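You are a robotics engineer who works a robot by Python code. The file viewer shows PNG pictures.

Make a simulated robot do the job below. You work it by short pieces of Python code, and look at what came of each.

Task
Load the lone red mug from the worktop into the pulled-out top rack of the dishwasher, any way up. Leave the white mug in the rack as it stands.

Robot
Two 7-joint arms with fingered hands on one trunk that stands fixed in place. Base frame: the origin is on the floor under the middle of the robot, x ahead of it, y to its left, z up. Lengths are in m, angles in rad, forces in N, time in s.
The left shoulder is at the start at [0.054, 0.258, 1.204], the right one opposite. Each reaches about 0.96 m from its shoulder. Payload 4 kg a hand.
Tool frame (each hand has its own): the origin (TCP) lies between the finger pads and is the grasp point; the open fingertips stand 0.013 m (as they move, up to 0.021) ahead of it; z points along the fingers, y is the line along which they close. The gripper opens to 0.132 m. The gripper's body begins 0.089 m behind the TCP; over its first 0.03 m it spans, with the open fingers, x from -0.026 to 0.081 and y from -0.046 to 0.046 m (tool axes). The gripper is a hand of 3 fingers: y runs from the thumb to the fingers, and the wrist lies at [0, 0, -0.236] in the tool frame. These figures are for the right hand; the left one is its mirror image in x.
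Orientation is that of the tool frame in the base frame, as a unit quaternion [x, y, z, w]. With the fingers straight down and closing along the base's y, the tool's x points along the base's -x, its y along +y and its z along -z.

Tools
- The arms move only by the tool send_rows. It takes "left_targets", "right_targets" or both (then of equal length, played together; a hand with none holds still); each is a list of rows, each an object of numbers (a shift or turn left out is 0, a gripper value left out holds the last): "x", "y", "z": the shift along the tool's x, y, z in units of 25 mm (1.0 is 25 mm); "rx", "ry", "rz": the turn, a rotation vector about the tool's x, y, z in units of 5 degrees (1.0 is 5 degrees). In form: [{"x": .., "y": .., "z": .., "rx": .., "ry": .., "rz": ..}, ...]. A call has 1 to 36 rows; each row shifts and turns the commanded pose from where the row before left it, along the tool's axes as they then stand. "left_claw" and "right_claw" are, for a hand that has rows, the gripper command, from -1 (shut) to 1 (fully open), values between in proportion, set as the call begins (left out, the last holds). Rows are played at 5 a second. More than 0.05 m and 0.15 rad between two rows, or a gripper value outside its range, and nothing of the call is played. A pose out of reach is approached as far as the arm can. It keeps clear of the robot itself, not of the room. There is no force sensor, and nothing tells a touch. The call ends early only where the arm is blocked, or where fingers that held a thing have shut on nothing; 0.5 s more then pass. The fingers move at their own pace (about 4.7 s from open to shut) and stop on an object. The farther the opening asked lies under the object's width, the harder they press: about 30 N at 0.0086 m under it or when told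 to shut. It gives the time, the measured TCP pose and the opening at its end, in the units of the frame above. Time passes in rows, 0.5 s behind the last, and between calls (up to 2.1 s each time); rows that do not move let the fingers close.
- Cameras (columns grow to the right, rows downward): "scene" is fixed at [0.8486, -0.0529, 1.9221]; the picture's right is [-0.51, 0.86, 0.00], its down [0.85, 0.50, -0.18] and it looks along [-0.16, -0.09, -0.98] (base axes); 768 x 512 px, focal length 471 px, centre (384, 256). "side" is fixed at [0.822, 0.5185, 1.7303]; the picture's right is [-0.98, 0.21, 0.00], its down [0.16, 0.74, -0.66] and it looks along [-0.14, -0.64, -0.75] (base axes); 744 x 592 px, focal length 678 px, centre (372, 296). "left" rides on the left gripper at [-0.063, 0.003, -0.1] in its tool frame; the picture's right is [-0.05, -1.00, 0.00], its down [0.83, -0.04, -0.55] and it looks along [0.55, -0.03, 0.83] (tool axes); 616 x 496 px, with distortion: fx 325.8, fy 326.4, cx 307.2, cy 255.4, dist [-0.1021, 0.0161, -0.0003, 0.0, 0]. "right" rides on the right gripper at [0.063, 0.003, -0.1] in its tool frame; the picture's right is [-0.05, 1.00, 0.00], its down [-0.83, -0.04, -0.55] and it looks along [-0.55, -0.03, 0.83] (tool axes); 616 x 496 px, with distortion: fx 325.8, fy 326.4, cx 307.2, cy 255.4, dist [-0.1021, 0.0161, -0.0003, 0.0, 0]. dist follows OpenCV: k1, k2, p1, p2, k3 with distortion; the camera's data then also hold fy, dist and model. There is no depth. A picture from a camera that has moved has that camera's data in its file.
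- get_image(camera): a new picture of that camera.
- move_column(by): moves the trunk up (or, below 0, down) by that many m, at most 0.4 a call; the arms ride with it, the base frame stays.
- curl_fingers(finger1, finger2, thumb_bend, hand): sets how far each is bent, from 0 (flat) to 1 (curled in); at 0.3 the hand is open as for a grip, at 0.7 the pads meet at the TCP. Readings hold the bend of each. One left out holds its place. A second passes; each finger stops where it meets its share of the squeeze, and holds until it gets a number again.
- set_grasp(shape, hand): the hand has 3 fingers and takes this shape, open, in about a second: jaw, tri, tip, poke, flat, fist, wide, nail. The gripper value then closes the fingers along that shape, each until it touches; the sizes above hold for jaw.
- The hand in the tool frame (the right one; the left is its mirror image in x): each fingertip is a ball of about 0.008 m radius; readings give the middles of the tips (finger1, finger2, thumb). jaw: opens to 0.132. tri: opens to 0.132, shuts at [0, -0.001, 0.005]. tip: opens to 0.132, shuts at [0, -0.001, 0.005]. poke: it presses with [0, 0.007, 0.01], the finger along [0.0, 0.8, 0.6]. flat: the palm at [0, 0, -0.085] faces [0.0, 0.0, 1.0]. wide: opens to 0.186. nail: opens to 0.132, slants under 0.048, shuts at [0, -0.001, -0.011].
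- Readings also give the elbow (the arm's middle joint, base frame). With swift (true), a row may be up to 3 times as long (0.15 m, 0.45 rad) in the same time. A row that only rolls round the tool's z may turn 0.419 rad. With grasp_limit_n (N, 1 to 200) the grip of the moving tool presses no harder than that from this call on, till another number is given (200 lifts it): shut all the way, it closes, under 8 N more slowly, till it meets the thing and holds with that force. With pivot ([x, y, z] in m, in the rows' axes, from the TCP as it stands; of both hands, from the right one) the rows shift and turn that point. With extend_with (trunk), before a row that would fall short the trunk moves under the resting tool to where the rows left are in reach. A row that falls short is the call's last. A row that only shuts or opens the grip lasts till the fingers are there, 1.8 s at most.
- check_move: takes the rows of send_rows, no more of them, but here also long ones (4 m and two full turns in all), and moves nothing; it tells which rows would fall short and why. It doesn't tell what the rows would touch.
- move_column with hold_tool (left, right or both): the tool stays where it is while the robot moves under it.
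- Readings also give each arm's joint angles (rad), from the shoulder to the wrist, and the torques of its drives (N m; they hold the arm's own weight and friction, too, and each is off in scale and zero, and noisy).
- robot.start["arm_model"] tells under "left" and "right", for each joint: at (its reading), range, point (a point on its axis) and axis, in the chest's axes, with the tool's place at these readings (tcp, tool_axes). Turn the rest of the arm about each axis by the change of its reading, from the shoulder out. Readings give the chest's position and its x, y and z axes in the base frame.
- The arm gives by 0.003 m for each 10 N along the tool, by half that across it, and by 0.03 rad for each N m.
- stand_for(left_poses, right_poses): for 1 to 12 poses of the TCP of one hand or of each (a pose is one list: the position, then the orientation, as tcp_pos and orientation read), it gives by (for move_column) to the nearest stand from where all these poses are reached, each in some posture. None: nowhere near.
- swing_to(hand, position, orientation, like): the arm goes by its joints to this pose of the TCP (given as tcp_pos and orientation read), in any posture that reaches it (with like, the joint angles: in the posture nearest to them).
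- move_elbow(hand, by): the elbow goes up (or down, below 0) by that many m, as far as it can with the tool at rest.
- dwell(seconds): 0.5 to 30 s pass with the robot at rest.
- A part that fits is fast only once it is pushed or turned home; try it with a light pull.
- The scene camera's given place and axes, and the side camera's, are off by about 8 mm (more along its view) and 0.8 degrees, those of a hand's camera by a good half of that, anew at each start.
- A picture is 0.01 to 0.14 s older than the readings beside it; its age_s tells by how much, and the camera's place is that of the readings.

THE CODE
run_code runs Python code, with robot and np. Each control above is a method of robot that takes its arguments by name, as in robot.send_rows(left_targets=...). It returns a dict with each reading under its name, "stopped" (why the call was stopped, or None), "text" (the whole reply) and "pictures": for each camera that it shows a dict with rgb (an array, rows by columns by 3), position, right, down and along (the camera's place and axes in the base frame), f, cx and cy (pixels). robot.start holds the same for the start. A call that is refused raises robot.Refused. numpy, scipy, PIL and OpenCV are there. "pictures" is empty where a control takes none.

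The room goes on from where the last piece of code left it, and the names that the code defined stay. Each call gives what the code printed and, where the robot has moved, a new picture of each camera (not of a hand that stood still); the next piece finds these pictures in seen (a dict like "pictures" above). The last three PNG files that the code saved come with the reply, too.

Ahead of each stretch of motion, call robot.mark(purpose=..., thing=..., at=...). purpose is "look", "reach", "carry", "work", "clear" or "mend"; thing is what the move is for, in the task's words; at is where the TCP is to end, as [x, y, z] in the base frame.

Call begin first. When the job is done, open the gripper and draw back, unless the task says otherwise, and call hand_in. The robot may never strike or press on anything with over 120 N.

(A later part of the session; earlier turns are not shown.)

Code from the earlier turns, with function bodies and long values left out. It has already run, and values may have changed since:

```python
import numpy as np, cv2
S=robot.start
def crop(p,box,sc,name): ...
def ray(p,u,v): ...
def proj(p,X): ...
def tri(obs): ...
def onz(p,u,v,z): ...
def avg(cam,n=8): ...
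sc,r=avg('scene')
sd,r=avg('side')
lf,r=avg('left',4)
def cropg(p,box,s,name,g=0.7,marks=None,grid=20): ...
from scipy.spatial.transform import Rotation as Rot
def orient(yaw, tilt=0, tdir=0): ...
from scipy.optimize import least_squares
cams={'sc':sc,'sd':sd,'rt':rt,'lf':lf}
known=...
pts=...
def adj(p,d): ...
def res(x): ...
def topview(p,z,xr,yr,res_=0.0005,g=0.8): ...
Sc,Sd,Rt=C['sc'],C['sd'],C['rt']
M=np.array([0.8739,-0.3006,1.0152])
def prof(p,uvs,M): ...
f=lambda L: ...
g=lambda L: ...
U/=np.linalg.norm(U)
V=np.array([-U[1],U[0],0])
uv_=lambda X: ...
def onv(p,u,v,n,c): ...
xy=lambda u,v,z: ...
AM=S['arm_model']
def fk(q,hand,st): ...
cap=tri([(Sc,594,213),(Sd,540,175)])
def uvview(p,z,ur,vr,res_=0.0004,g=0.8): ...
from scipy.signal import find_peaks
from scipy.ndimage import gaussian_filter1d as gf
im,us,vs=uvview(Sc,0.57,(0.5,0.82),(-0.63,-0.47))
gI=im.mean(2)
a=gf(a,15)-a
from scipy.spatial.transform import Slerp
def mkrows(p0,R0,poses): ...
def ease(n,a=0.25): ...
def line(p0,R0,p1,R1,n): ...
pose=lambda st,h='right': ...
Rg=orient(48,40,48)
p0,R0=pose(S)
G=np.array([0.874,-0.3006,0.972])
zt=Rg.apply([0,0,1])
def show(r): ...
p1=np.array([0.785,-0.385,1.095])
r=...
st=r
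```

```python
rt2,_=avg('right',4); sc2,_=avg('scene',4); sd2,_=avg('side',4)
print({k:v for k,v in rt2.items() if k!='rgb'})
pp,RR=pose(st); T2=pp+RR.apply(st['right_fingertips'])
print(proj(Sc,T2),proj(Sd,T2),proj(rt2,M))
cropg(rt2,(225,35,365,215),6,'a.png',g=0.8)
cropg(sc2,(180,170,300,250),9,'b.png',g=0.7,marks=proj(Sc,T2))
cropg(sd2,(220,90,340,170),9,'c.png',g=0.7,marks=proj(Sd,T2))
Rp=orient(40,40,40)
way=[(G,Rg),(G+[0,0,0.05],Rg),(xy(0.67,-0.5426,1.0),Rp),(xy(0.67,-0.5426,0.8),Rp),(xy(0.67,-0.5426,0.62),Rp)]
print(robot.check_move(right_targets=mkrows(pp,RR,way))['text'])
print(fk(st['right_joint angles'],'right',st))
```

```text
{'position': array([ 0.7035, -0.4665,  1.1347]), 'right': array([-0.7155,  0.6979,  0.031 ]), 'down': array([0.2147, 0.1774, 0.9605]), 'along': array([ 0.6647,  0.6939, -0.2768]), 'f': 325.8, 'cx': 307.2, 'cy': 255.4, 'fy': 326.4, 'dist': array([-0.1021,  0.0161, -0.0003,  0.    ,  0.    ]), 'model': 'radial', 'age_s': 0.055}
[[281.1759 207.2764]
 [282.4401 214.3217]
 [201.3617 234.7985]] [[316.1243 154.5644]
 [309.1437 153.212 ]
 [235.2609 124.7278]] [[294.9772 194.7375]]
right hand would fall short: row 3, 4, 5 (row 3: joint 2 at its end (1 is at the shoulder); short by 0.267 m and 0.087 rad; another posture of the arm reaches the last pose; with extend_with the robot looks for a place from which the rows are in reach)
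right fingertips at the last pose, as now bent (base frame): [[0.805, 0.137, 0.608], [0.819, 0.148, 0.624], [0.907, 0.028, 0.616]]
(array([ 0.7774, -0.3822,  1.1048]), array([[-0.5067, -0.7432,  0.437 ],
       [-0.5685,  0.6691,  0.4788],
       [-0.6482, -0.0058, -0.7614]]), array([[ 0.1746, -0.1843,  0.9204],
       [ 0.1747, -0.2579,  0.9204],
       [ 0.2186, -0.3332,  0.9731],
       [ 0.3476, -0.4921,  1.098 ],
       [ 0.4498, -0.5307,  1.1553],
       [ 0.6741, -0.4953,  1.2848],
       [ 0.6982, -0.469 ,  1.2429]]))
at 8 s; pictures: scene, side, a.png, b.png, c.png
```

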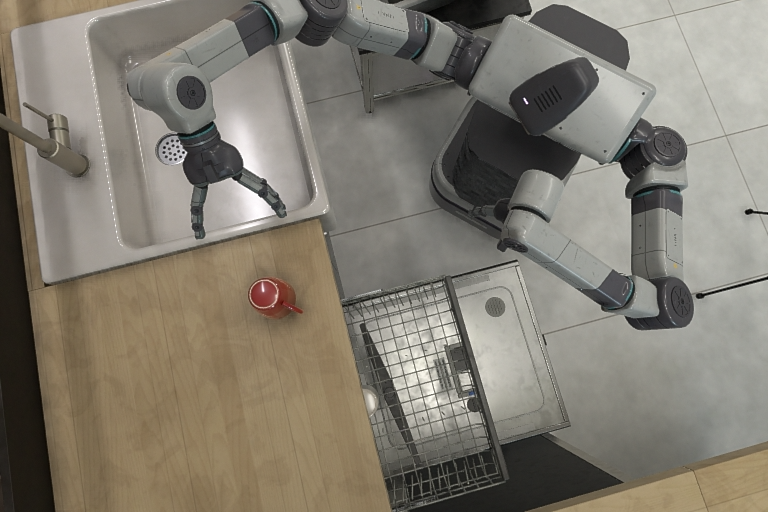

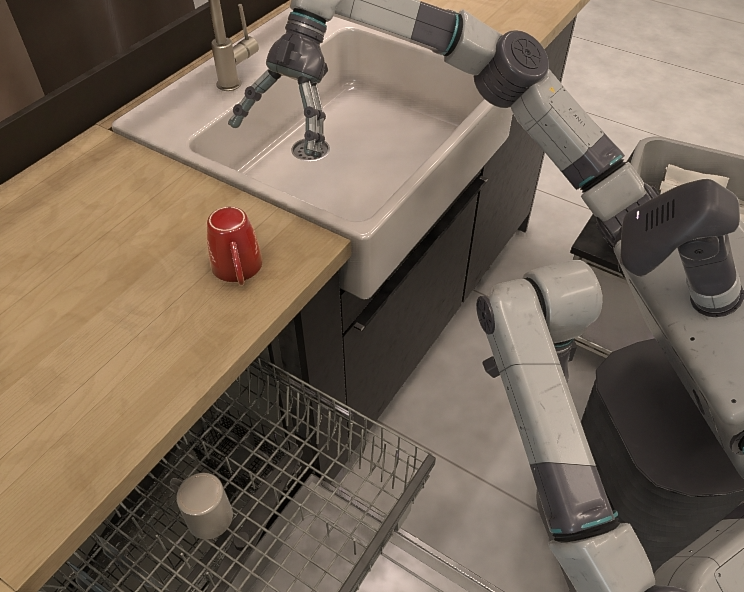

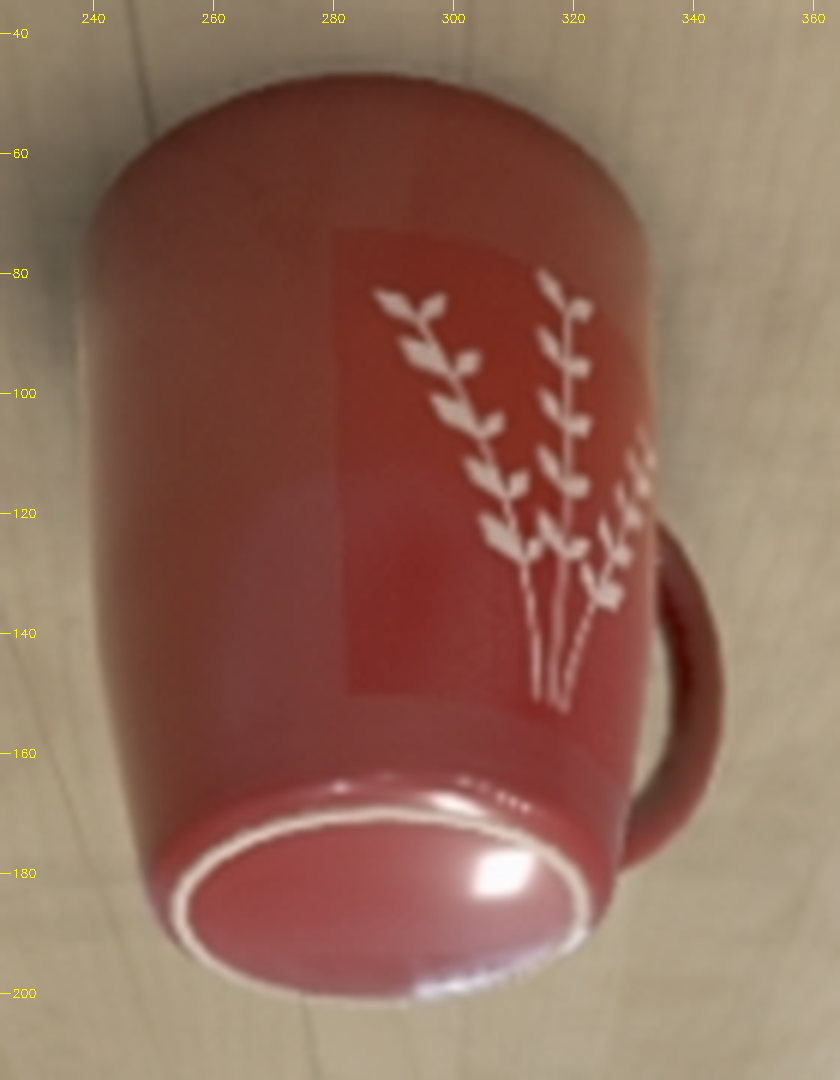

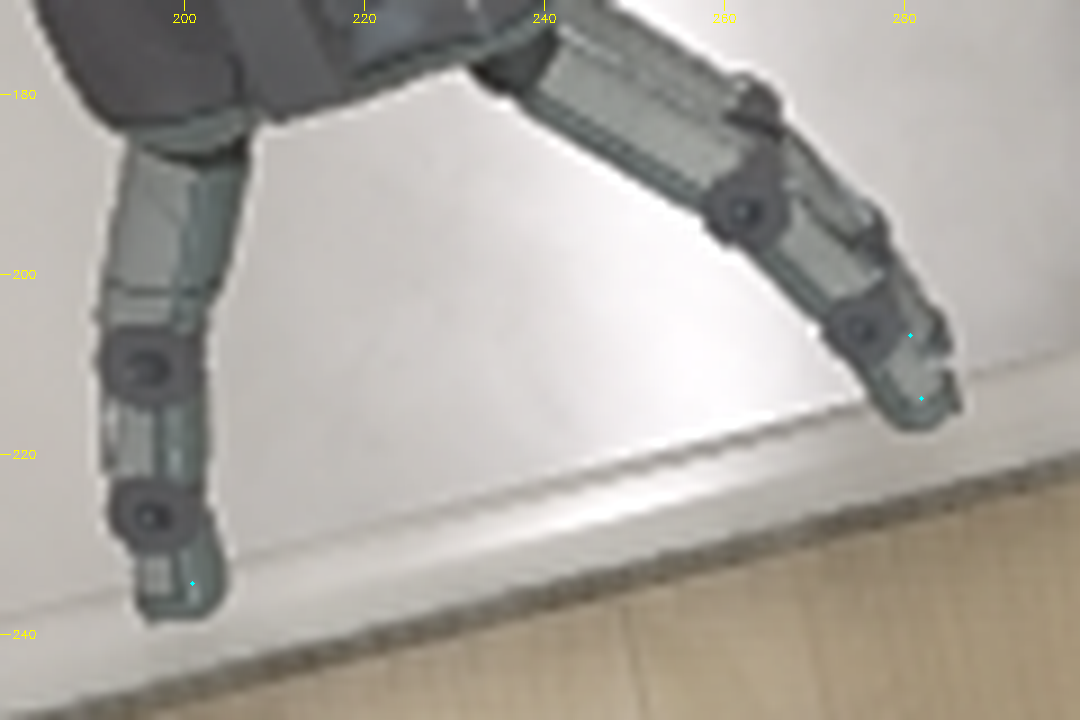

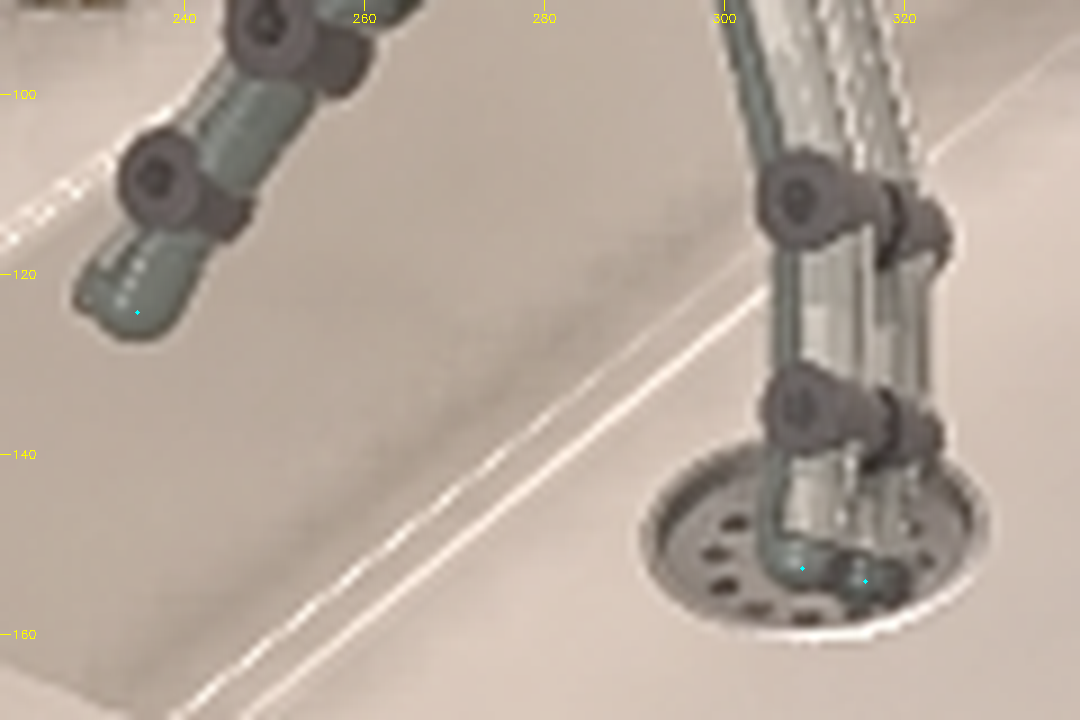

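```python
def fkx(q,hand,st):
    m=AM[hand]; q=np.atleast_2d(q); n=len(q); R=np.tile(np.eye(3),(n,1,1)); t=np.zeros((n,3)); pts=[];axs=[]
    for i in range(7):
        p=np.array(m['point'][i]); a=np.array(m['axis'][i]); a/=np.linalg.norm(a)
        pts.append(R@p+t); axs.append(R@a)
        Ri=Rot.from_rotvec(a[None]*(q[:,i:i+1]-m['at'][i])).as_matrix()
        t=np.einsum('nij,nj->ni',R,p-Ri@p)+t; R=R@Ri
    Cx=np.array(st['chest axes']).T; c=np.array(st['chest position'])
    return c+(R@np.array(m['tcp'])+t)@Cx.T, Cx@R@np.array(m['tool_axes']).T, c+np.stack(pts,1)@Cx.T, np.stack(axs,1)@Cx.T
q0=np.array(st['right_joint angles'])
tp,tR,J,A=fkx(q0,'right',st); print(J[0],A[0])
E=np.array(st['right_elbow'])
mk=np.array([E+A[0,3]*s for s in np.arange(-0.1,0.101,0.025)]+[J[0,5]+A[0,5]*s for s in np.arange(-0.1,0.101,0.025)]+list(J[0]))
cropg(sd2,(380,0,744,330),3,'a.png',marks=proj(Sd,mk))
cropg(sc2,(100,0,620,260),3,'b.png',marks=proj(Sc,mk))
print('left',fkx(st['left_joint angles'],'left',st)[2:])
print('head',tri([(Sc,526,101),(Sd,638,214)]))
print('sink corner',[uv_(onv(Sd,u,v,V,-0.680)) for u,v in [(367,236),(440,158),(515,78)]])
lo,hi=np.array(AM['right']['range']).T
def ik(p,R,seed,w=0.003):
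    def f(q):
        tp,tR,_,_=fkx(q,'right',st)
        return np.r_[tp[0]-p,0.3*(Rot.from_matrix(tR[0])*R.inv()).as_rotvec(),w*(q-seed)]
    s=least_squares(f,np.clip(seed,lo+0.031,hi-0.031),bounds=(lo+0.03,hi-0.03)); return s.x,np.linalg.norm(s.fun[:6])
q=q0
for p,R in line(pp,RR,G,Rg,5)+line(G,Rg,G+[-0.02,0,0.09],Rg,3):
    q,e=ik(p,R,q); print(q,round(e,4),uv_(fkx(q,'right',st)[2][0,3]))
qL=q
```

```text
[[ 0.1746 -0.1843  0.9204]
 [ 0.1747 -0.2579  0.9204]
 [ 0.2186 -0.3332  0.9731]
 [ 0.3476 -0.4921  1.098 ]
 [ 0.4498 -0.5307  1.1553]
 [ 0.6741 -0.4953  1.2848]
 [ 0.6982 -0.469   1.2429]] [[ 0.0003 -1.     -0.0003]
 [-0.7682 -0.0004  0.6403]
 [ 0.4312 -0.7395  0.5168]
 [-0.3245  0.4074  0.8537]
 [ 0.9176 -0.0838  0.3888]
 [-0.1226  0.8703  0.477 ]
 [ 0.437   0.4788 -0.7615]]
left (array([[[0.1745, 0.1849, 0.9205],
        [0.1745, 0.2585, 0.9205],
        [0.2652, 0.3041, 0.9285],
        [0.4885, 0.385 , 0.9621],
        [0.528 , 0.2837, 1.02  ],
        [0.483 , 0.05  , 1.1284],
        [0.4833, 0.0498, 1.0735]]]), array([[[ 0.0003, -1.    , -0.0003],
        [-0.0873, -0.0002,  0.9962],
        [-0.8912, -0.447 , -0.0782],
        [ 0.2748, -0.3944, -0.877 ],
        [-0.0786,  0.8998, -0.4292],
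        [ 0.9961,  0.0887,  0.0036],
        [-0.0038,  0.0031,  1.    ]]]))
head (array([ 0.3474, -0.0495,  1.1467]), [0.0014, 0.0014])
sink corner [array([ 0.2383, -0.68  ,  0.9166]), array([-0.0189, -0.68  ,  0.9187]), array([-0.356 , -0.68  ,  0.9211])]
[-0.2139  2.3117  0.9191  0.8735 -0.6361  1.4538  0.7317] 0.0 [-0.0919 -0.5996  1.0909]
[-0.2723  2.3313  0.9218  0.8995 -0.6272  1.3762  0.7356] 0.0 [-0.0793 -0.6051  1.0833]
[-0.3359  2.3619  0.9251  0.9058 -0.6146  1.3051  0.7339] 0.0 [-0.063  -0.6101  1.0752]
[-0.4041  2.4026  0.9294  0.8928 -0.5983  1.2415  0.7268] 0.0 [-0.0432 -0.6144  1.066 ]
[-0.4433  2.4293  0.9322  0.8771 -0.5876  1.21    0.7207] 0.0 [-0.0309 -0.6163  1.0602]
[-0.4103  2.4479  0.9334  0.8421 -0.5828  1.26    0.7333] 0.0 [-0.0286 -0.6114  1.0702]
[-0.3754  2.478   0.9348  0.7846 -0.5728  1.3257  0.7438] 0.0 [-0.0232 -0.6048  1.082 ]
[-0.3522  2.5098  0.9354  0.723  -0.5612  1.3839  0.7478] 0.0 [-0.0164 -0.5988  1.0911]
at 8 s; pictures: a.png, b.png
```

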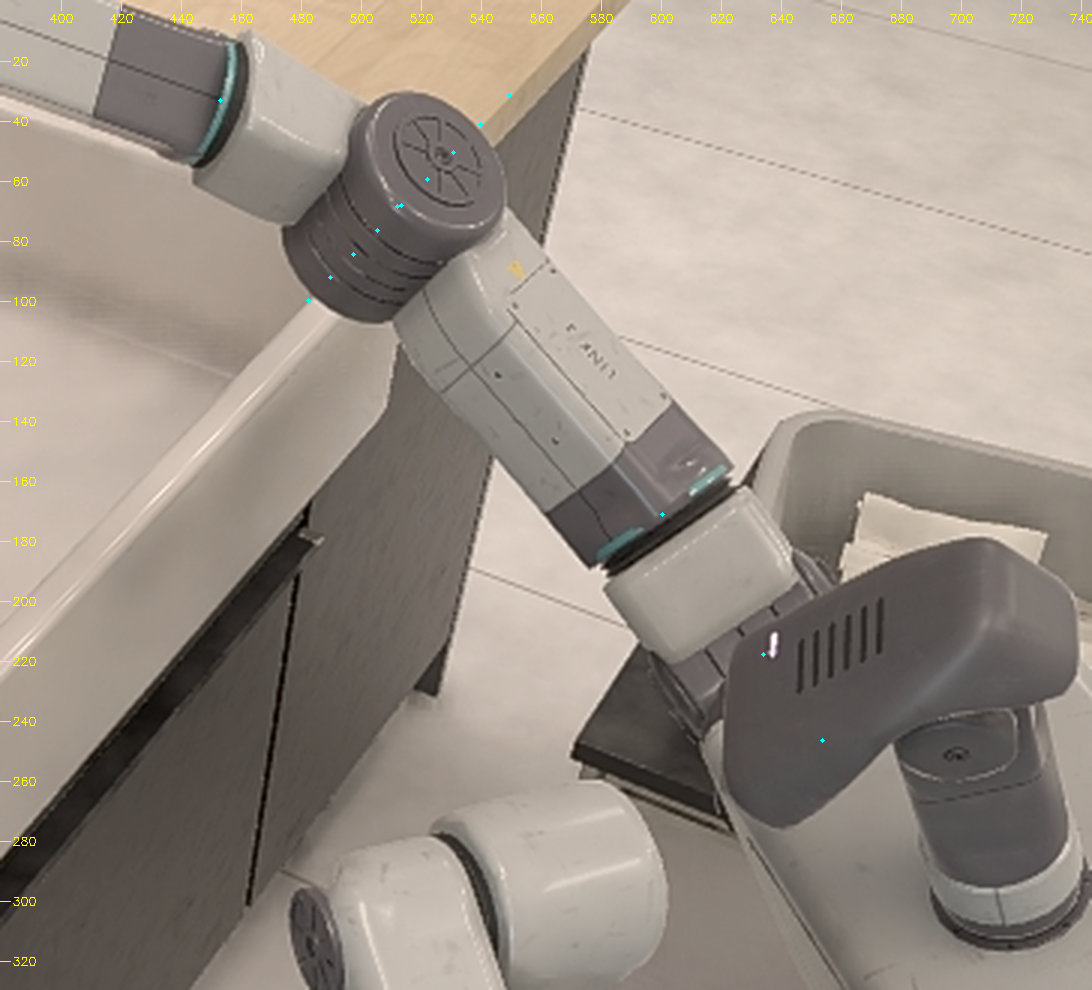

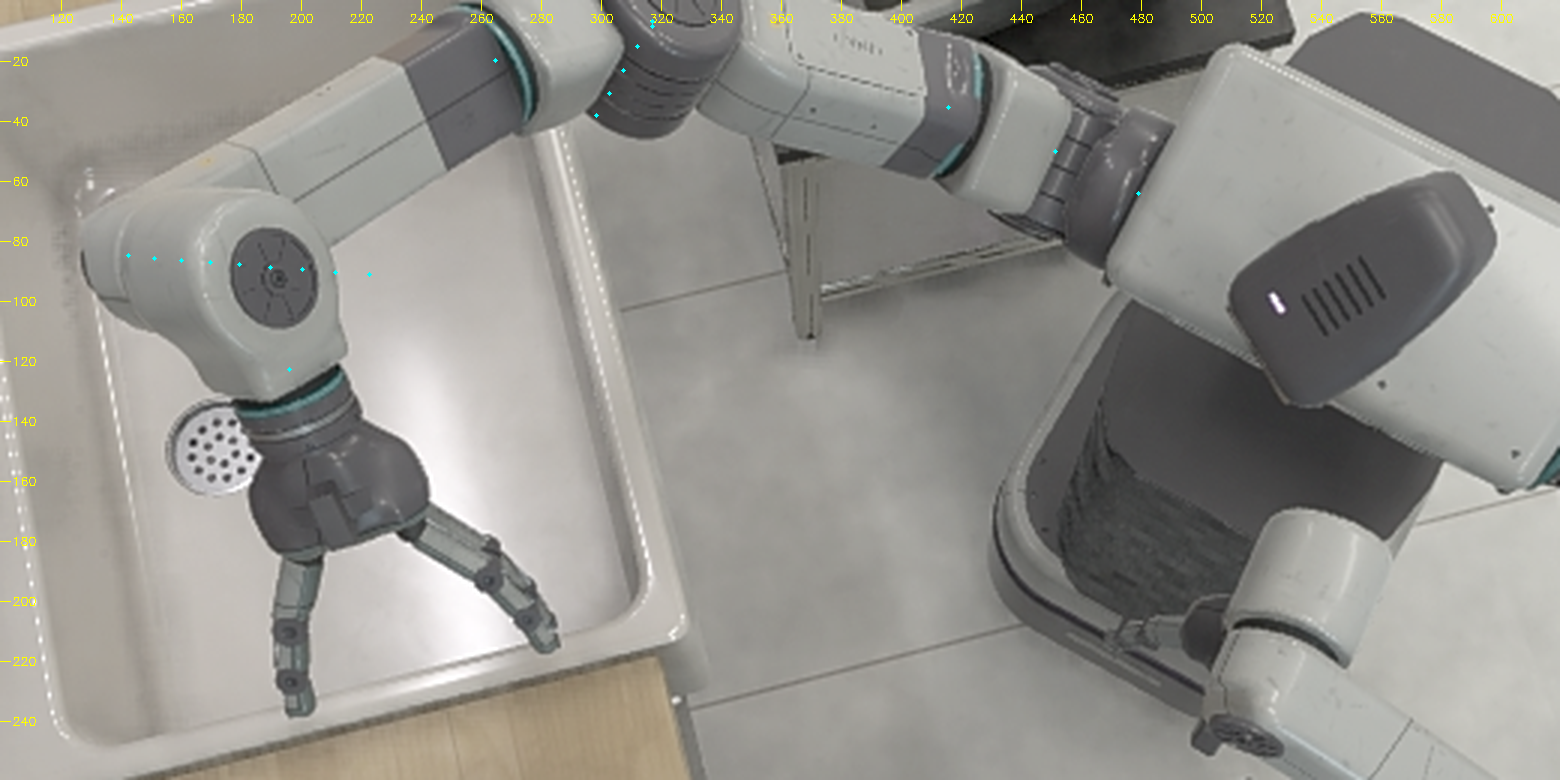

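```python
Buv=np.array([U,V,[0,0,1.]])
def dbox(X,l,h):
    Y=X@Buv.T; d=np.maximum(np.array(l)-Y,Y-np.array(h)); return np.linalg.norm(np.maximum(d,0),axis=-1)+np.minimum(d.max(-1),0)
def dseg(X,a,b):
    t=np.clip(((X-a)@(b-a))/((b-a)@(b-a)),0,1); return np.linalg.norm(X-a-t[...,None]*(b-a),axis=-1)
def obst(st):
    tp,tR,J,A=fkx(st['left_joint angles'],'left',st); J=J[0];A=A[0];tp=tp[0];tR=tR[0]
    return [(J[5],J[5]+0.07*A[5],0.055),(J[5]+0.07*A[5],J[4],0.05),(J[5],tp+tR@[0,0,-0.11],0.052),(tp+tR@[-0.063,0,-0.1],tp+tR@[0,0,-0.11],0.03),
            (tp+tR@[0,-0.03,-0.09],tp+tR@[0,-0.075,0.005],0.015),(tp+tR@[0,0.03,-0.09],tp+tR@[0,0.075,0.005],0.025),(np.array([0.33,-0.05,1.12]),np.array([0.33,0.05,1.12]),0.07)]
OB=obst(st)
def body(Q,st,mug=True):
    tp,tR,J,A=fkx(Q,'right',st); L=[];r=[]
    for s in (0.4,0.6,0.8): L.append(J[:,1]+(J[:,3]-J[:,1])*s); r.append(0.055)
    L.append(J[:,3]);r.append(0.065); L.append((J[:,3]+J[:,4])/2);r.append(0.055)
    W=J[:,5]-0.07*A[:,5]
    for s in (0,.25,.5,.75,1): L.append(J[:,4]+(W-J[:,4])*s); r.append(0.05)
    L.append(J[:,5]);r.append(0.055);L.append(J[:,6]);r.append(0.045)
    for x,rr in (([0,0,-0.11],0.05),([0.063,0,-0.1],0.03),([0,0,-0.04],0.055)): L.append(tp+tR@np.array(x)); r.append(rr)
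    dn=Rg.inv().apply([0,0,-1.]); L.append(tp+tR@(dn*0.02)); r.append(0.056)
    return np.stack(L,1),np.array(r),tp,tR
def clear(Q,st):
    X,r,tp,tR=body(Q,st)
    room=np.minimum.reduce([dbox(X,[-2,-2,0],[2,-0.693,0.915]),dbox(X,[-0.38,-2,0.7],[0.265,-0.665,0.928]),dbox(X,[-0.1,-1.4,0.9],[0.0,-1.0,1.45])])-r
    me=np.minimum.reduce([dseg(X,a,b)-rr for a,b,rr in OB])-r
    return room,me,tp,tR
dn=Rg.inv().apply([0,0,-1.])
def seg(a,b,n=21): return a+(b-a)*np.linspace(0,1,n)[:,None]
def report(Q,st):
    room,me,tp,tR=clear(Q,st); tilt=np.degrees(np.arccos(np.clip(-(tR@dn)[:,2],-1,1)))
    print(' len %.3f dev %.3f sink %.3f tilt %.0f room %.3f (part %d) self %.3f (part %d)'%(np.linalg.norm(np.diff(tp,axis=0),axis=1).sum(),dseg(tp,tp[0],tp[-1]+1e-9).max(),min(tp[0,2],tp[-1,2])-tp[:,2].min(),tilt.max(),room.min(),room.min(0).argmin(),me.min(),me.min(0).argmin()))
    return tp,tilt
# postures at the place
PL=xy(0.67,-0.5426,0.627)
for phi in (30,40,48):
  for z in (0.627,0.8,0.95):
    for q3 in (-0.6,-1.0,-1.4,-1.8,-2.2):
        def f(q):
            tp,tR,_,_=fkx(q,'right',st)
            return np.r_[tp[0]-[PL[0],PL[1],z],0.3*(Rot.from_matrix(tR[0])*orient(phi,40,phi).inv()).as_rotvec(),0.1*(q[2]-q3)]
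        s=least_squares(f,np.array([2.1,0,q3,0.6,-1.3,0.8,0]),bounds=(lo,hi)); room,me,_,_=clear(s.x,st)
        print(phi,z,s.x.round(2),round(np.linalg.norm(s.fun),4),'room %.3f self %.3f'%(room.min(),me.min()),room.argmin(),me.argmin())
```

```text
30 0.627 [ 1.39 -0.02 -0.6   1.14 -2.72  1.19  1.63] 0.0 room 0.070 self 0.157 9 6
30 0.627 [ 1.61  0.13 -1.    1.09 -2.41  1.06  1.84] 0.0 room 0.052 self 0.165 5 6
30 0.627 [ 1.84  0.19 -1.4   1.06 -2.11  0.9   1.99] 0.0 room 0.031 self 0.166 5 6
30 0.627 [ 2.07  0.17 -1.8   1.04 -1.8   0.71  2.08] 0.0 room 0.032 self 0.160 5 6
30 0.627 [ 2.27  0.07 -2.2   1.03 -1.43  0.51  2.1 ] 0.0 room 0.052 self 0.149 5 6
30 0.8 [ 1.68 -0.02 -0.6   1.16 -2.59  1.44  1.7 ] 0.0 room 0.075 self 0.100 5 10
30 0.8 [ 1.89  0.14 -1.    1.11 -2.22  1.28  1.87] 0.0 room 0.038 self 0.100 5 10
30 0.8 [ 2.12  0.2  -1.4   1.08 -1.88  1.09  1.96] 0.0 room 0.029 self 0.100 3 10
30 0.8 [ 2.35  0.19 -1.8   1.07 -1.53  0.89  1.99] 0.0 room 0.061 self 0.100 3 10
30 0.8 [ 2.57  0.11 -2.2   1.09 -1.11  0.68  1.93] 0.0 room 0.094 self 0.100 15 10
30 0.95 [ 2.02 -0.06 -0.6   0.94 -2.45  1.55  1.69] 0.0 room 0.079 self 0.070 4 10
30 0.95 [ 2.19  0.06 -1.    0.9  -2.05  1.4   1.8 ] 0.0 room 0.067 self 0.070 3 10
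30 0.95 [ 2.37  0.12 -1.4   0.88 -1.67  1.23  1.84] 0.0 room 0.087 self 0.070 3 10
30 0.95 [ 2.56  0.12 -1.8   0.89 -1.28  1.06  1.83] 0.0 room 0.095 self 0.070 15 10
30 0.95 [ 2.74  0.06 -2.2   0.93 -0.84  0.89  1.74] 0.0 room 0.095 self 0.070 15 10
40 0.627 [ 1.41  0.01 -0.6   1.09 -2.55  1.16  1.4 ] 0.0 room 0.044 self 0.173 9 6
40 0.627 [ 1.61  0.16 -1.    1.04 -2.23  1.    1.57] 0.0 room 0.039 self 0.182 5 6
40 0.627 [ 1.83  0.22 -1.4   1.01 -1.92  0.83  1.68] 0.0 room 0.019 self 0.183 5 6
40 0.627 [ 2.04  0.2  -1.8   1.   -1.59  0.65  1.73] 0.0 room 0.016 self 0.179 5 6
40 0.627 [ 2.24  0.12 -2.2   1.02 -1.16  0.45  1.67] 0.0 room 0.030 self 0.160 5 0
40 0.8 [ 1.69  0.01 -0.6   1.11 -2.44  1.4   1.5 ] 0.0 room 0.058 self 0.120 8 10
40 0.8 [ 1.89  0.16 -1.    1.07 -2.08  1.23  1.64] 0.0 room 0.024 self 0.120 5 10
40 0.8 [ 2.11  0.23 -1.4   1.05 -1.73  1.04  1.7 ] 0.0 room 0.014 self 0.120 5 10
40 0.8 [ 2.33  0.22 -1.8   1.05 -1.37  0.84  1.7 ] 0.0 room 0.044 self 0.120 5 10
40 0.8 [ 2.53  0.15 -2.2   1.08 -0.93  0.64  1.59] 0.0 room 0.064 self 0.120 9 10
40 0.95 [ 2.02 -0.04 -0.6   0.9  -2.31  1.52  1.51] 0.0 room 0.069 self 0.091 4 10
40 0.95 [ 2.18  0.08 -1.    0.86 -1.92  1.36  1.59] 0.0 room 0.061 self 0.091 3 10
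40 0.95 [ 2.35  0.14 -1.4   0.85 -1.54  1.2   1.61] 0.0 room 0.078 self 0.091 3 10
40 0.95 [ 2.53  0.15 -1.8   0.86 -1.14  1.04  1.57] 0.0 room 0.095 self 0.091 15 10
40 0.95 [ 2.71  0.09 -2.2   0.91 -0.7   0.88  1.47] 0.0 room 0.095 self 0.091 15 10
48 0.627 [ 1.44  0.02 -0.6   1.02 -2.42  1.15  1.21] 0.0 room 0.025 self 0.183 9 4
48 0.627 [ 1.62  0.16 -1.    0.98 -2.08  0.99  1.35] 0.0 room 0.023 self 0.193 9 6
48 0.627 [ 1.82  0.22 -1.4   0.96 -1.75  0.81  1.42] 0.0 room 0.012 self 0.195 5 6
48 0.627 [ 2.02  0.21 -1.8   0.96 -1.39  0.64  1.42] 0.0 room 0.007 self 0.185 5 0
48 0.627 [ 2.21  0.15 -2.2   1.   -0.92  0.45  1.3 ] 0.0 room 0.018 self 0.166 5 0
48 0.8 [ 1.71  0.02 -0.6   1.05 -2.32  1.39  1.33] 0.0 room 0.039 self 0.139 8 10
48 0.8 [ 1.89  0.17 -1.    1.01 -1.96  1.21  1.44] 0.0 room 0.016 self 0.139 5 10
48 0.8 [ 2.1   0.23 -1.4   1.   -1.6   1.02  1.48] 0.0 room 0.005 self 0.139 5 10
48 0.8 [ 2.3   0.24 -1.8   1.01 -1.22  0.83  1.45] 0.0 room 0.031 self 0.139 5 10
48 0.8 [ 2.5   0.17 -2.2   1.06 -0.76  0.65  1.31] 0.0 room 0.041 self 0.139 9 1
48 0.95 [ 2.04 -0.03 -0.6   0.83 -2.21  1.5   1.34] 0.0 room 0.064 self 0.111 4 10
48 0.95 [ 2.18  0.08 -1.    0.8  -1.81  1.35  1.4 ] 0.0 room 0.060 self 0.111 4 10
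48 0.95 [ 2.34  0.14 -1.4   0.8  -1.43  1.2   1.41] 0.0 room 0.075 self 0.111 3 10
48 0.95 [ 2.51  0.15 -1.8   0.82 -1.03  1.05  1.36] 0.0 room 0.095 self 0.111 15 10
48 0.95 [ 2.68  0.11 -2.2   0.88 -0.58  0.91  1.25] 0.0 room 0.095 self 0.111 15 10
at 8 s; pictures: none, as the robot has not moved
```

```python
Rp=orient(25,40,25)
def plan(qs,pe,Re,zfree,seedv,seede,wt=0.12):
    def f(x):
        qv,qe=x[:7],x[7:]; r=[]
        for a,b in ((qs,qv),(qv,qe)):
            Q=seg(a,b,15); room,me,tp,tR=clear(Q,st)
            r+=[np.diff(tp,axis=0).ravel()*3, wt*((tR@dn)-[0,0,-1]).ravel(), 10*np.maximum(0,0.05-room).ravel(),10*np.maximum(0,0.06-me).ravel(),
                10*np.maximum(0,dseg(tp,tp[0],tp[-1]+1e-9)-0.12),10*np.maximum(0,min(tp[0,2],tp[-1,2])-tp[:,2]-0.015),0.01*(b-a)]
        d=tp[-1]-pe
        r+=[30*d*[1,1,0.02 if zfree else 1],10*(Rot.from_matrix(tR[-1])*Re.inv()).as_rotvec()]
        return np.concatenate(r)
    l2=np.r_[lo,lo]+0.1;h2=np.r_[hi,hi]-0.1
    s=least_squares(f,np.clip(np.r_[seedv,seede],l2+1e-3,h2-1e-3),bounds=(l2,h2),max_nfev=80)
    qv,qe=s.x[:7],s.x[7:]; print('cost',round(s.cost,3),qv.round(2),qe.round(2))
    for a,b in ((qs,qv),(qv,qe)):
        tp,tilt=report(seg(a,b,41),st); print('  ',tp[::10].round(3).tolist(),tilt[::10].round(0))
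    return qv,qe
print('carry')
for sv in ([1.5,1.57,-0.8,1.9,-0.6,0.5,1.0],[2.7,1.57,-2.2,1.9,-0.6,0.5,1.0],[2.0,1.7,-1.5,1.9,0.3,1.5,1.0]):
    plan(qL,np.array([PL[0],PL[1],0.92]),Rp,True,np.array(sv),np.array([2.6,0.06,-2.2,0.93,-0.84,0.89,1.74]))
print('before grasp')
for sv in ([1.5,1.57,-0.8,1.9,-0.6,0.5,1.0],[2.7,1.57,-2.2,1.9,-0.6,0.5,1.0]):
    plan(q0,G-0.15*zt,Rg,False,np.array(sv),np.array([2.8,0.7,-2.0,0.87,-0.7,1.4,0.74]),wt=0.04)
```

```text
carry
cost 0.583 [ 2.84  1.91 -1.69  2.41  0.84  1.52  0.41] [ 2.54 -0.15 -1.03  0.38 -1.92  1.45  1.68]
 len 0.724 dev 0.128 sink 0.000 tilt 78 room 0.060 (part 7) self 0.190 (part 0)
   [[0.854, -0.301, 1.062], [0.666, -0.374, 1.213], [0.481, -0.418, 1.235], [0.342, -0.393, 1.226], [0.22, -0.345, 1.223]] [ 0.  9. 34. 65. 78.]
 len 0.819 dev 0.091 sink 0.000 tilt 78 room 0.025 (part 3) self 0.055 (part 15)
   [[0.22, -0.345, 1.223], [0.362, -0.232, 1.217], [0.559, -0.128, 1.218], [0.745, -0.018, 1.203], [0.857, 0.083, 1.088]] [78. 41. 19. 10.  0.]
cost 0.583 [ 2.84  1.91 -1.69  2.41  0.84  1.52  0.41] [ 2.54 -0.15 -1.03  0.38 -1.92  1.45  1.68]
 len 0.724 dev 0.128 sink 0.000 tilt 78 room 0.060 (part 7) self 0.190 (part 0)
   [[0.854, -0.301, 1.062], [0.666, -0.374, 1.213], [0.481, -0.418, 1.235], [0.342, -0.393, 1.226], [0.22, -0.345, 1.223]] [ 0.  9. 34. 65. 78.]
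 len 0.819 dev 0.091 sink 0.000 tilt 78 room 0.025 (part 3) self 0.055 (part 15)
   [[0.22, -0.345, 1.223], [0.362, -0.232, 1.217], [0.559, -0.128, 1.218], [0.745, -0.018, 1.203], [0.857, 0.083, 1.088]] [78. 41. 19. 10.  0.]
cost 0.583 [ 2.84  1.91 -1.69  2.41  0.84  1.52  0.41] [ 2.54 -0.15 -1.03  0.38 -1.92  1.45  1.68]
 len 0.724 dev 0.128 sink 0.000 tilt 78 room 0.060 (part 7) self 0.190 (part 0)
   [[0.854, -0.301, 1.062], [0.666, -0.374, 1.213], [0.481, -0.418, 1.235], [0.342, -0.393, 1.226], [0.22, -0.345, 1.223]] [ 0.  9. 34. 65. 78.]
 len 0.819 dev 0.091 sink 0.000 tilt 78 room 0.025 (part 3) self 0.055 (part 15)
   [[0.22, -0.345, 1.223], [0.362, -0.232, 1.217], [0.559, -0.128, 1.218], [0.745, -0.018, 1.203], [0.857, 0.083, 1.088]] [78. 41. 19. 10.  0.]
before grasp
cost 0.166 [ 2.87  1.61 -0.84  2.41 -1.78  1.91  2.46] [ 2.78  0.78 -1.97  0.72 -0.78  1.54  0.74]
 len 0.495 dev 0.123 sink 0.000 tilt 41 room 0.057 (part 3) self 0.165 (part 10)
   [[0.777, -0.382, 1.105], [0.609, -0.479, 1.166], [0.493, -0.518, 1.132], [0.454, -0.477, 1.107], [0.419, -0.399, 1.137]] [ 0.  7.  3. 14. 41.]
 len 0.412 dev 0.050 sink 0.001 tilt 41 room 0.040 (part 3) self 0.165 (part 10)
   [[0.419, -0.399, 1.137], [0.513, -0.365, 1.134], [0.611, -0.338, 1.119], [0.714, -0.337, 1.097], [0.809, -0.372, 1.087]] [41. 16.  2.  6.  0.]
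cost 0.341 [ 2.87  1.78 -1.4   2.3   0.37 -0.31  0.25] [ 2.87  0.76 -2.18  0.75 -0.63  1.5   0.71]
 len 0.562 dev 0.124 sink 0.000 tilt 97 room 0.073 (part 4) self 0.214 (part 0)
   [[0.777, -0.382, 1.105], [0.681, -0.441, 1.286], [0.564, -0.505, 1.368], [0.494, -0.51, 1.385], [0.46, -0.405, 1.381]] [ 0. 35. 65. 88. 97.]
 len 0.550 dev 0.119 sink 0.000 tilt 97 room 0.028 (part 3) self 0.206 (part 0)
   [[0.46, -0.405, 1.381], [0.575, -0.374, 1.388], [0.699, -0.328, 1.314], [0.789, -0.319, 1.188], [0.809, -0.372, 1.088]] [97. 87. 65. 34.  0.]
at 8 s; pictures: none, as the robot has not moved
```

```python
def planN(qs,pe,Re,seeds,wt=0.12,zw=0.02,wm=0.055,verbose=True):
    n=len(seeds)
    def f(x):
        Qs=[qs]+list(x.reshape(n,7)); r=[]
        for a,b in zip(Qs[:-1],Qs[1:]):
            Q=seg(a,b,15); room,me,tp,tR=clear(Q,st)
            r+=[np.diff(tp,axis=0).ravel()*3, wt*((tR@dn)-[0,0,-1]).ravel(), 10*np.maximum(0,wm-room).ravel(),10*np.maximum(0,0.06-me).ravel(),
                10*np.maximum(0,dseg(tp,tp[0],tp[-1]+1e-9)-0.10),10*np.maximum(0,min(tp[0,2],tp[-1,2])-tp[:,2]-0.012),0.01*(b-a)]
        d=tp[-1]-pe
        r+=[30*d*[1,1,zw],10*(Rot.from_matrix(tR[-1])*Re.inv()).as_rotvec(),[0.3*(Qs[-1][2]+2.2)]]
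        return np.concatenate(r)
    l2=np.tile(lo,n)+0.13;h2=np.tile(hi,n)-0.13
    s=least_squares(f,np.clip(np.concatenate(seeds),l2+1e-3,h2-1e-3),bounds=(l2,h2),max_nfev=60)
    Qs=[qs]+list(s.x.reshape(n,7)); print('cost',round(s.cost,3))
    for a,b in zip(Qs[:-1],Qs[1:]):
        print(b.round(2)); tp,tilt=report(seg(a,b,41),st); print('  ',tp[::10].round(3).tolist(),tilt[::10].round(0))
    return Qs[1:]
seeds=[np.array([-0.3,1.57,0.95,1.9,-0.6,1.2,1.0]),np.array([2.8,1.57,-2.15,1.9,-0.6,1.2,1.0]),np.array([2.6,0.06,-2.2,0.93,-0.84,0.89,1.74])]
for wt in (0.08,0.2):
    QQ=planN(qL,np.array([PL[0],PL[1],0.92]),Rp,seeds,wt=wt)
```

```text
cost 0.168
[ 0.07  1.83  0.94  1.64 -0.74  1.29  0.96]
 len 0.227 dev 0.026 sink 0.000 tilt 11 room 0.055 (part 3) self 0.190 (part 0)
   [[0.854, -0.301, 1.062], [0.807, -0.321, 1.066], [0.754, -0.327, 1.067], [0.697, -0.321, 1.065], [0.636, -0.303, 1.06]] [ 0.  2.  5.  8. 11.]
[ 2.84  1.6  -1.11  2.38 -1.48  1.4   2.18]
 len 0.188 dev 0.046 sink 0.000 tilt 33 room 0.049 (part 3) self 0.125 (part 12)
   [[0.636, -0.303, 1.06], [0.581, -0.326, 1.074], [0.54, -0.329, 1.078], [0.511, -0.305, 1.084], [0.484, -0.27, 1.099]] [11.  9. 13. 22. 33.]
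[ 2.82 -0.06 -2.26  0.68 -0.7   1.08  1.72]
 len 0.531 dev 0.029 sink 0.011 tilt 33 room 0.037 (part 3) self 0.061 (part 2)
   [[0.484, -0.27, 1.099], [0.577, -0.18, 1.112], [0.685, -0.084, 1.082], [0.787, -0.001, 1.038], [0.858, 0.084, 1.041]] [33. 16. 12. 11.  0.]
cost 0.192
[ 0.07  1.85  0.98  1.59 -0.77  1.46  0.91]
 len 0.243 dev 0.022 sink 0.000 tilt 4 room 0.055 (part 15) self 0.190 (part 0)
   [[0.854, -0.301, 1.062], [0.8, -0.322, 1.067], [0.742, -0.332, 1.068], [0.68, -0.332, 1.066], [0.617, -0.323, 1.059]] [0. 2. 3. 4. 4.]
[ 2.84  1.6  -1.16  2.38 -1.4   1.6   2.18]
 len 0.186 dev 0.048 sink 0.000 tilt 19 room 0.049 (part 3) self 0.136 (part 12)
   [[0.617, -0.323, 1.059], [0.559, -0.347, 1.062], [0.516, -0.349, 1.051], [0.49, -0.325, 1.042], [0.47, -0.291, 1.041]] [ 4.  2.  4.  9. 19.]
[ 2.79 -0.02 -2.18  0.72 -0.81  1.07  1.76]
 len 0.552 dev 0.039 sink 0.007 tilt 19 room 0.036 (part 3) self 0.069 (part 2)
   [[0.47, -0.291, 1.041], [0.562, -0.2, 1.074], [0.671, -0.1, 1.062], [0.778, -0.008, 1.028], [0.858, 0.084, 1.027]] [19.  7. 12. 12.  0.]
at 8 s; pictures: none, as the robot has not moved
```

```python
def adjh(p,d):
    # mount error in the camera's own axes
    B=np.array([p['right'],p['down'],p['along']]).T
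    return adj(p,np.r_[B@d[:3],B@d[3:]])
cams['rt2']=rt2
pts['mug']['rt2']=(225+381/6,35+915/6)
pts['stem']={'rt':(335+428/9,330+582/9),'rt2':(225+552/6,35+706/6)}
pts['leaf']={'rt':(335+370/9,330+277/9),'rt2':(225+567/6,35+310/6)}
known+= [(T2[1],{'sc':(180+916/9,170+394/9),'sd':(220+795/9,90+552/9)}),(T2[2],{'sc':(180+187/9,170+581/9),'sd':(220+140/9,90+297/9)})]
def mkC(x):
    D={'sc':adj(sc,x[0:6]),'sd':adj(sd,x[6:12]),'lf':adjh(lf,x[18:24])}
    for c in cams:
        if c.startswith('rt'): D[c]=adjh(cams[c],x[12:18])
    return D
def BA():
    pn=list(pts); X0=np.array([tri([(cams[c],*uv) for c,uv in pts[k].items()])[0] for k in pn])
    def res(x):
        D=mkC(x); X=x[24:].reshape(-1,3); r=[]
        for k,Xk in zip(pn,X):
            for c,uv in pts[k].items(): r+=list((proj(D[c],Xk)[0]-uv)/(0.6 if c in('sc','sd') else 1.0))
        for Xk,o in known:
            for c,uv in o.items(): r+=list((proj(D[c],Xk)[0]-uv)/0.8)
        for i in range(4):
            s=1 if i<2 else .55
            r+=list(x[6*i:6*i+3]/(0.006*s))+list(x[6*i+3:6*i+6]/(0.009*s))
        return np.array(r)
    s=least_squares(res,np.r_[np.zeros(24),X0.ravel()])
    print(s.x[:24].reshape(4,6),np.abs(s.fun).max(),s.cost)
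    return s.x[:24],dict(zip(pn,s.x[24:].reshape(-1,3)))
xc,XP=BA(); C=mkC(xc); Sc,Sd,Rt,Rt2=C['sc'],C['sd'],C['rt'],C['rt2']
for k in XP: print(k,XP[k],uv_(XP[k]))
M=XP['mug']
h=lambda L:[(225+x/6,35+y/6) for x,y in L]
print(prof(Rt2,h([(85,250),(85,420),(92,600),(118,760),(143,880)]),M),prof(Rt2,h([(650,260),(658,420),(657,600),(638,760),(617,890)]),M))
for z in (0.905,0.91,0.915): print(z,[np.linalg.norm(onz(Rt2,*uv,z)[:2]-M[:2]).round(4) for uv in h([(150,142),(360,72),(580,145)])])
```

```text
[[-0.0019  0.002  -0.011  -0.0028  0.0078 -0.0044]
 [ 0.0016 -0.0038  0.0059  0.0056  0.0062  0.0019]
 [ 0.0041  0.003   0.0034 -0.0011  0.0036  0.0046]
 [ 0.0015  0.0003  0.0007 -0.0015  0.0029  0.0021]] 1.831958524330106 14.448147371941495
mug [ 0.8737 -0.3001  1.013 ] [ 0.4114 -0.8271  1.013 ]
rail [ 0.7177 -0.1331  0.6492] [ 0.4176 -0.5986  0.6492]
bar [0.5989 0.0017 0.6901] [ 0.4277 -0.4192  0.6901]
white [ 0.9921 -0.0237  0.6659] [ 0.6898 -0.7134  0.6659]
vent [0.5202 0.2215 0.2269] [ 0.526  -0.2075  0.2269]
latch [0.5321 0.4281 0.2152] [ 0.6795 -0.0687  0.2152]
dc [0.3192 0.2159 0.2014] [ 0.3789 -0.0703  0.2014]
dc2 [0.7472 0.6345 0.2189] [ 0.9775 -0.0728  0.2189]
drain [ 0.6831 -0.779   0.7649] [-0.0605 -1.0343  0.7649]
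t1 [0.7529 0.093  0.567 ] [ 0.6014 -0.4624  0.567 ]
t2 [0.7922 0.0526 0.5666] [ 0.6011 -0.5188  0.5666]
t3 [0.832  0.0125 0.5623] [ 0.6012 -0.5752  0.5623]
s2 [ 0.6622 -0.0108  0.5667] [ 0.464  -0.4726  0.5667]
s3 [ 0.6796 -0.0279  0.5665] [ 0.4644 -0.497   0.5665]
s5 [ 0.7133 -0.0618  0.5668] [ 0.4645 -0.5448  0.5668]
stem [ 0.8393 -0.3033  0.9988] [ 0.3847 -0.8052  0.9988]
leaf [ 0.8323 -0.304   0.9421] [ 0.3792 -0.8008  0.9421]
[[0.0428 0.9059]
 [0.0415 0.9372]
 [0.0395 0.9674]
 [0.0352 0.992 ]
 [0.0315 1.0095]] [[0.0424 0.9079]
 [0.0416 0.9376]
 [0.0394 0.9681]
 [0.0352 0.9929]
 [0.0313 1.0119]]
0.905 [np.float64(0.0402), np.float64(0.0377), np.float64(0.0395)]
0.91 [np.float64(0.0428), np.float64(0.0419), np.float64(0.0421)]
0.915 [np.float64(0.0457), np.float64(0.0462), np.float64(0.0451)]
at 8 s; pictures: none, as the robot has not moved
```

```python
G=np.array([M[0],M[1],0.962])-0.012*zt
pc=np.array([0.783,-0.385,1.096])
robot.mark(purpose="reach",thing="red mug",at=[float(x) for x in G])
rows=mkrows(pc,Rg,line(pc,Rg,G,Rg,10))
print(G,robot.check_move(right_targets=rows)['text'])
st=robot.send_rows(right_targets=rows,right_claw=0.75)
def sh(r): print({k:r[k] for k in r if k.startswith('right') or k in('stopped','time_s','chest position','left_tcp_pos')})
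sh(st)
```

```text
[ 0.8685 -0.3058  0.9712] every row is in reach
right fingertips at the last pose, as now bent (base frame): [[0.81, -0.26, 0.961], [0.822, -0.247, 0.976], [0.926, -0.354, 0.969]]
{'stopped': None, 'time_s': 10.4, 'left_tcp_pos': [0.487, 0.0478, 0.8874], 'right_tcp_pos': [0.8685, -0.3064, 0.9707], 'right_orientation': [-0.382, 0.858, 0.14, 0.313], 'right_opening': 0.1148, 'right_shape': 'jaw', 'right_bend': [0.35, 0.35, 0.35], 'right_fingertips': [[0.0122, 0.0661, 0.0048], [-0.0117, 0.0659, 0.0041], [-0.0005, -0.0678, 0.0044]], 'right_joint angles': [-0.403, 2.398, 0.923, 0.923, -0.597, 1.21, 0.733], 'right_joint torques': [22.09, 6.36, 6.63, -2.78, 0.98, -0.56, -0.03], 'right_elbow': [0.3984, -0.4691, 1.0641], "right joints allow a turn about the tool's z of": [2.443, -3.84], 'chest position': [0.1439, -0.0002, 0.9348]}
at 10 s; pictures: scene, right, side
```

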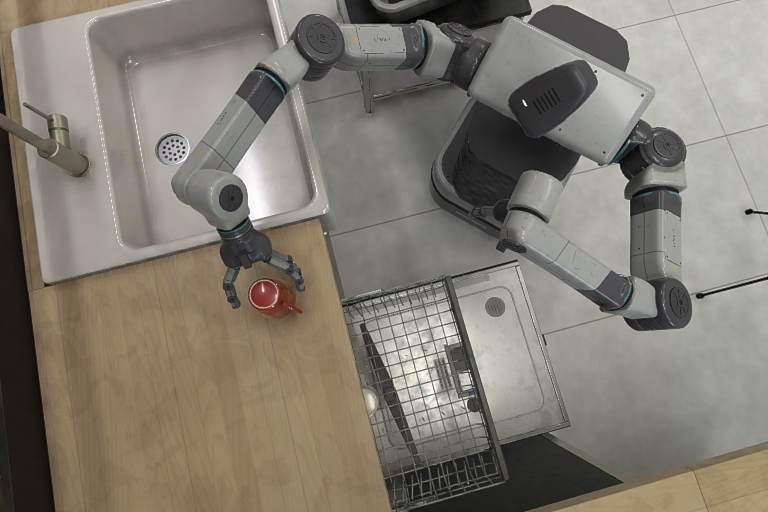

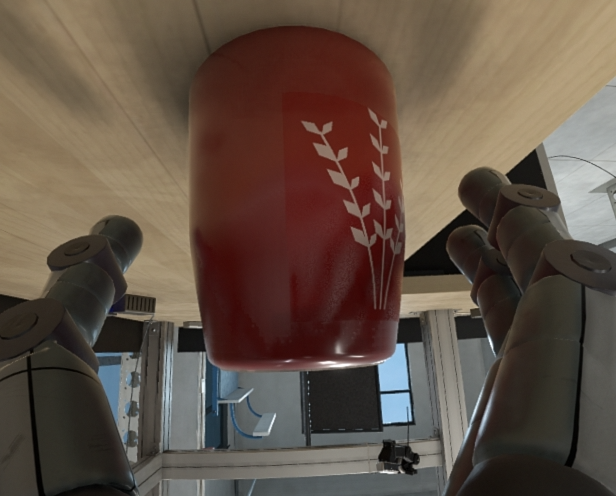

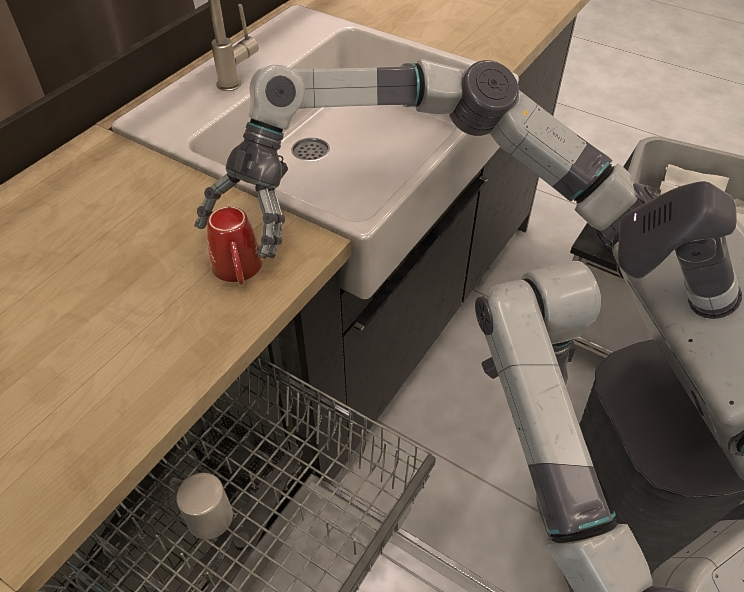

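```python
rt3,_=avg('right',4); cams['rt3']=rt3
cropg(rt3,(280,90,420,330),4,'a.png',g=0.8)
pts['stem']['rt3']=(380.8,309.5); pts['leaf']['rt3']=(379.5,127.5)
xc,XP=BA(); C=mkC(xc); Sc,Sd,Rt3=C['sc'],C['sd'],C['rt3']; M=XP['mug']; print(M,XP['t1'],XP['s3'])
pp,RR=pose(st); T3=pp+RR.apply(st['right_fingertips']); mid=(T3[0]+T3[1])/4+T3[2]/2
fw=np.array([np.cos(np.radians(48)),np.sin(np.radians(48)),0]); la=np.array([-fw[1],fw[0],0])
print(T3,mid,(M-mid)@fw,(M-mid)@la)
print(prof(Rt3,[(190,100),(189.5,220),(396,100),(404,220)],M))
cropg(seen['scene'],(210,230,320,330),9,'b.png',marks=proj(Sc,np.r_[T3,[mid],[[M[0],M[1],mid[2]]]]))
```

```text
[[-0.0029  0.0018 -0.0107 -0.0026  0.0067 -0.0043]
 [ 0.0004 -0.0037  0.0054  0.0049  0.0049  0.0023]
 [ 0.0036  0.0024  0.0045 -0.0038  0.0062  0.0064]
 [ 0.0014 -0.0001  0.0003 -0.0002  0.0026  0.0021]] 1.7759798296022447 16.36725475343118
[ 0.8736 -0.2999  1.0135] [0.7535 0.0931 0.5688] [ 0.6803 -0.0277  0.5681]
[[ 0.8152 -0.2668  0.9592]
 [ 0.8273 -0.2537  0.9752]
 [ 0.9211 -0.3494  0.9676]] [ 0.8711 -0.3048  0.9674] 0.005296509550390615 0.0014128552971303717
[[0.043  0.9164]
 [0.0394 0.966 ]
 [0.0435 0.919 ]
 [0.0398 0.9686]]
at 10 s; pictures: a.png, b.png
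```

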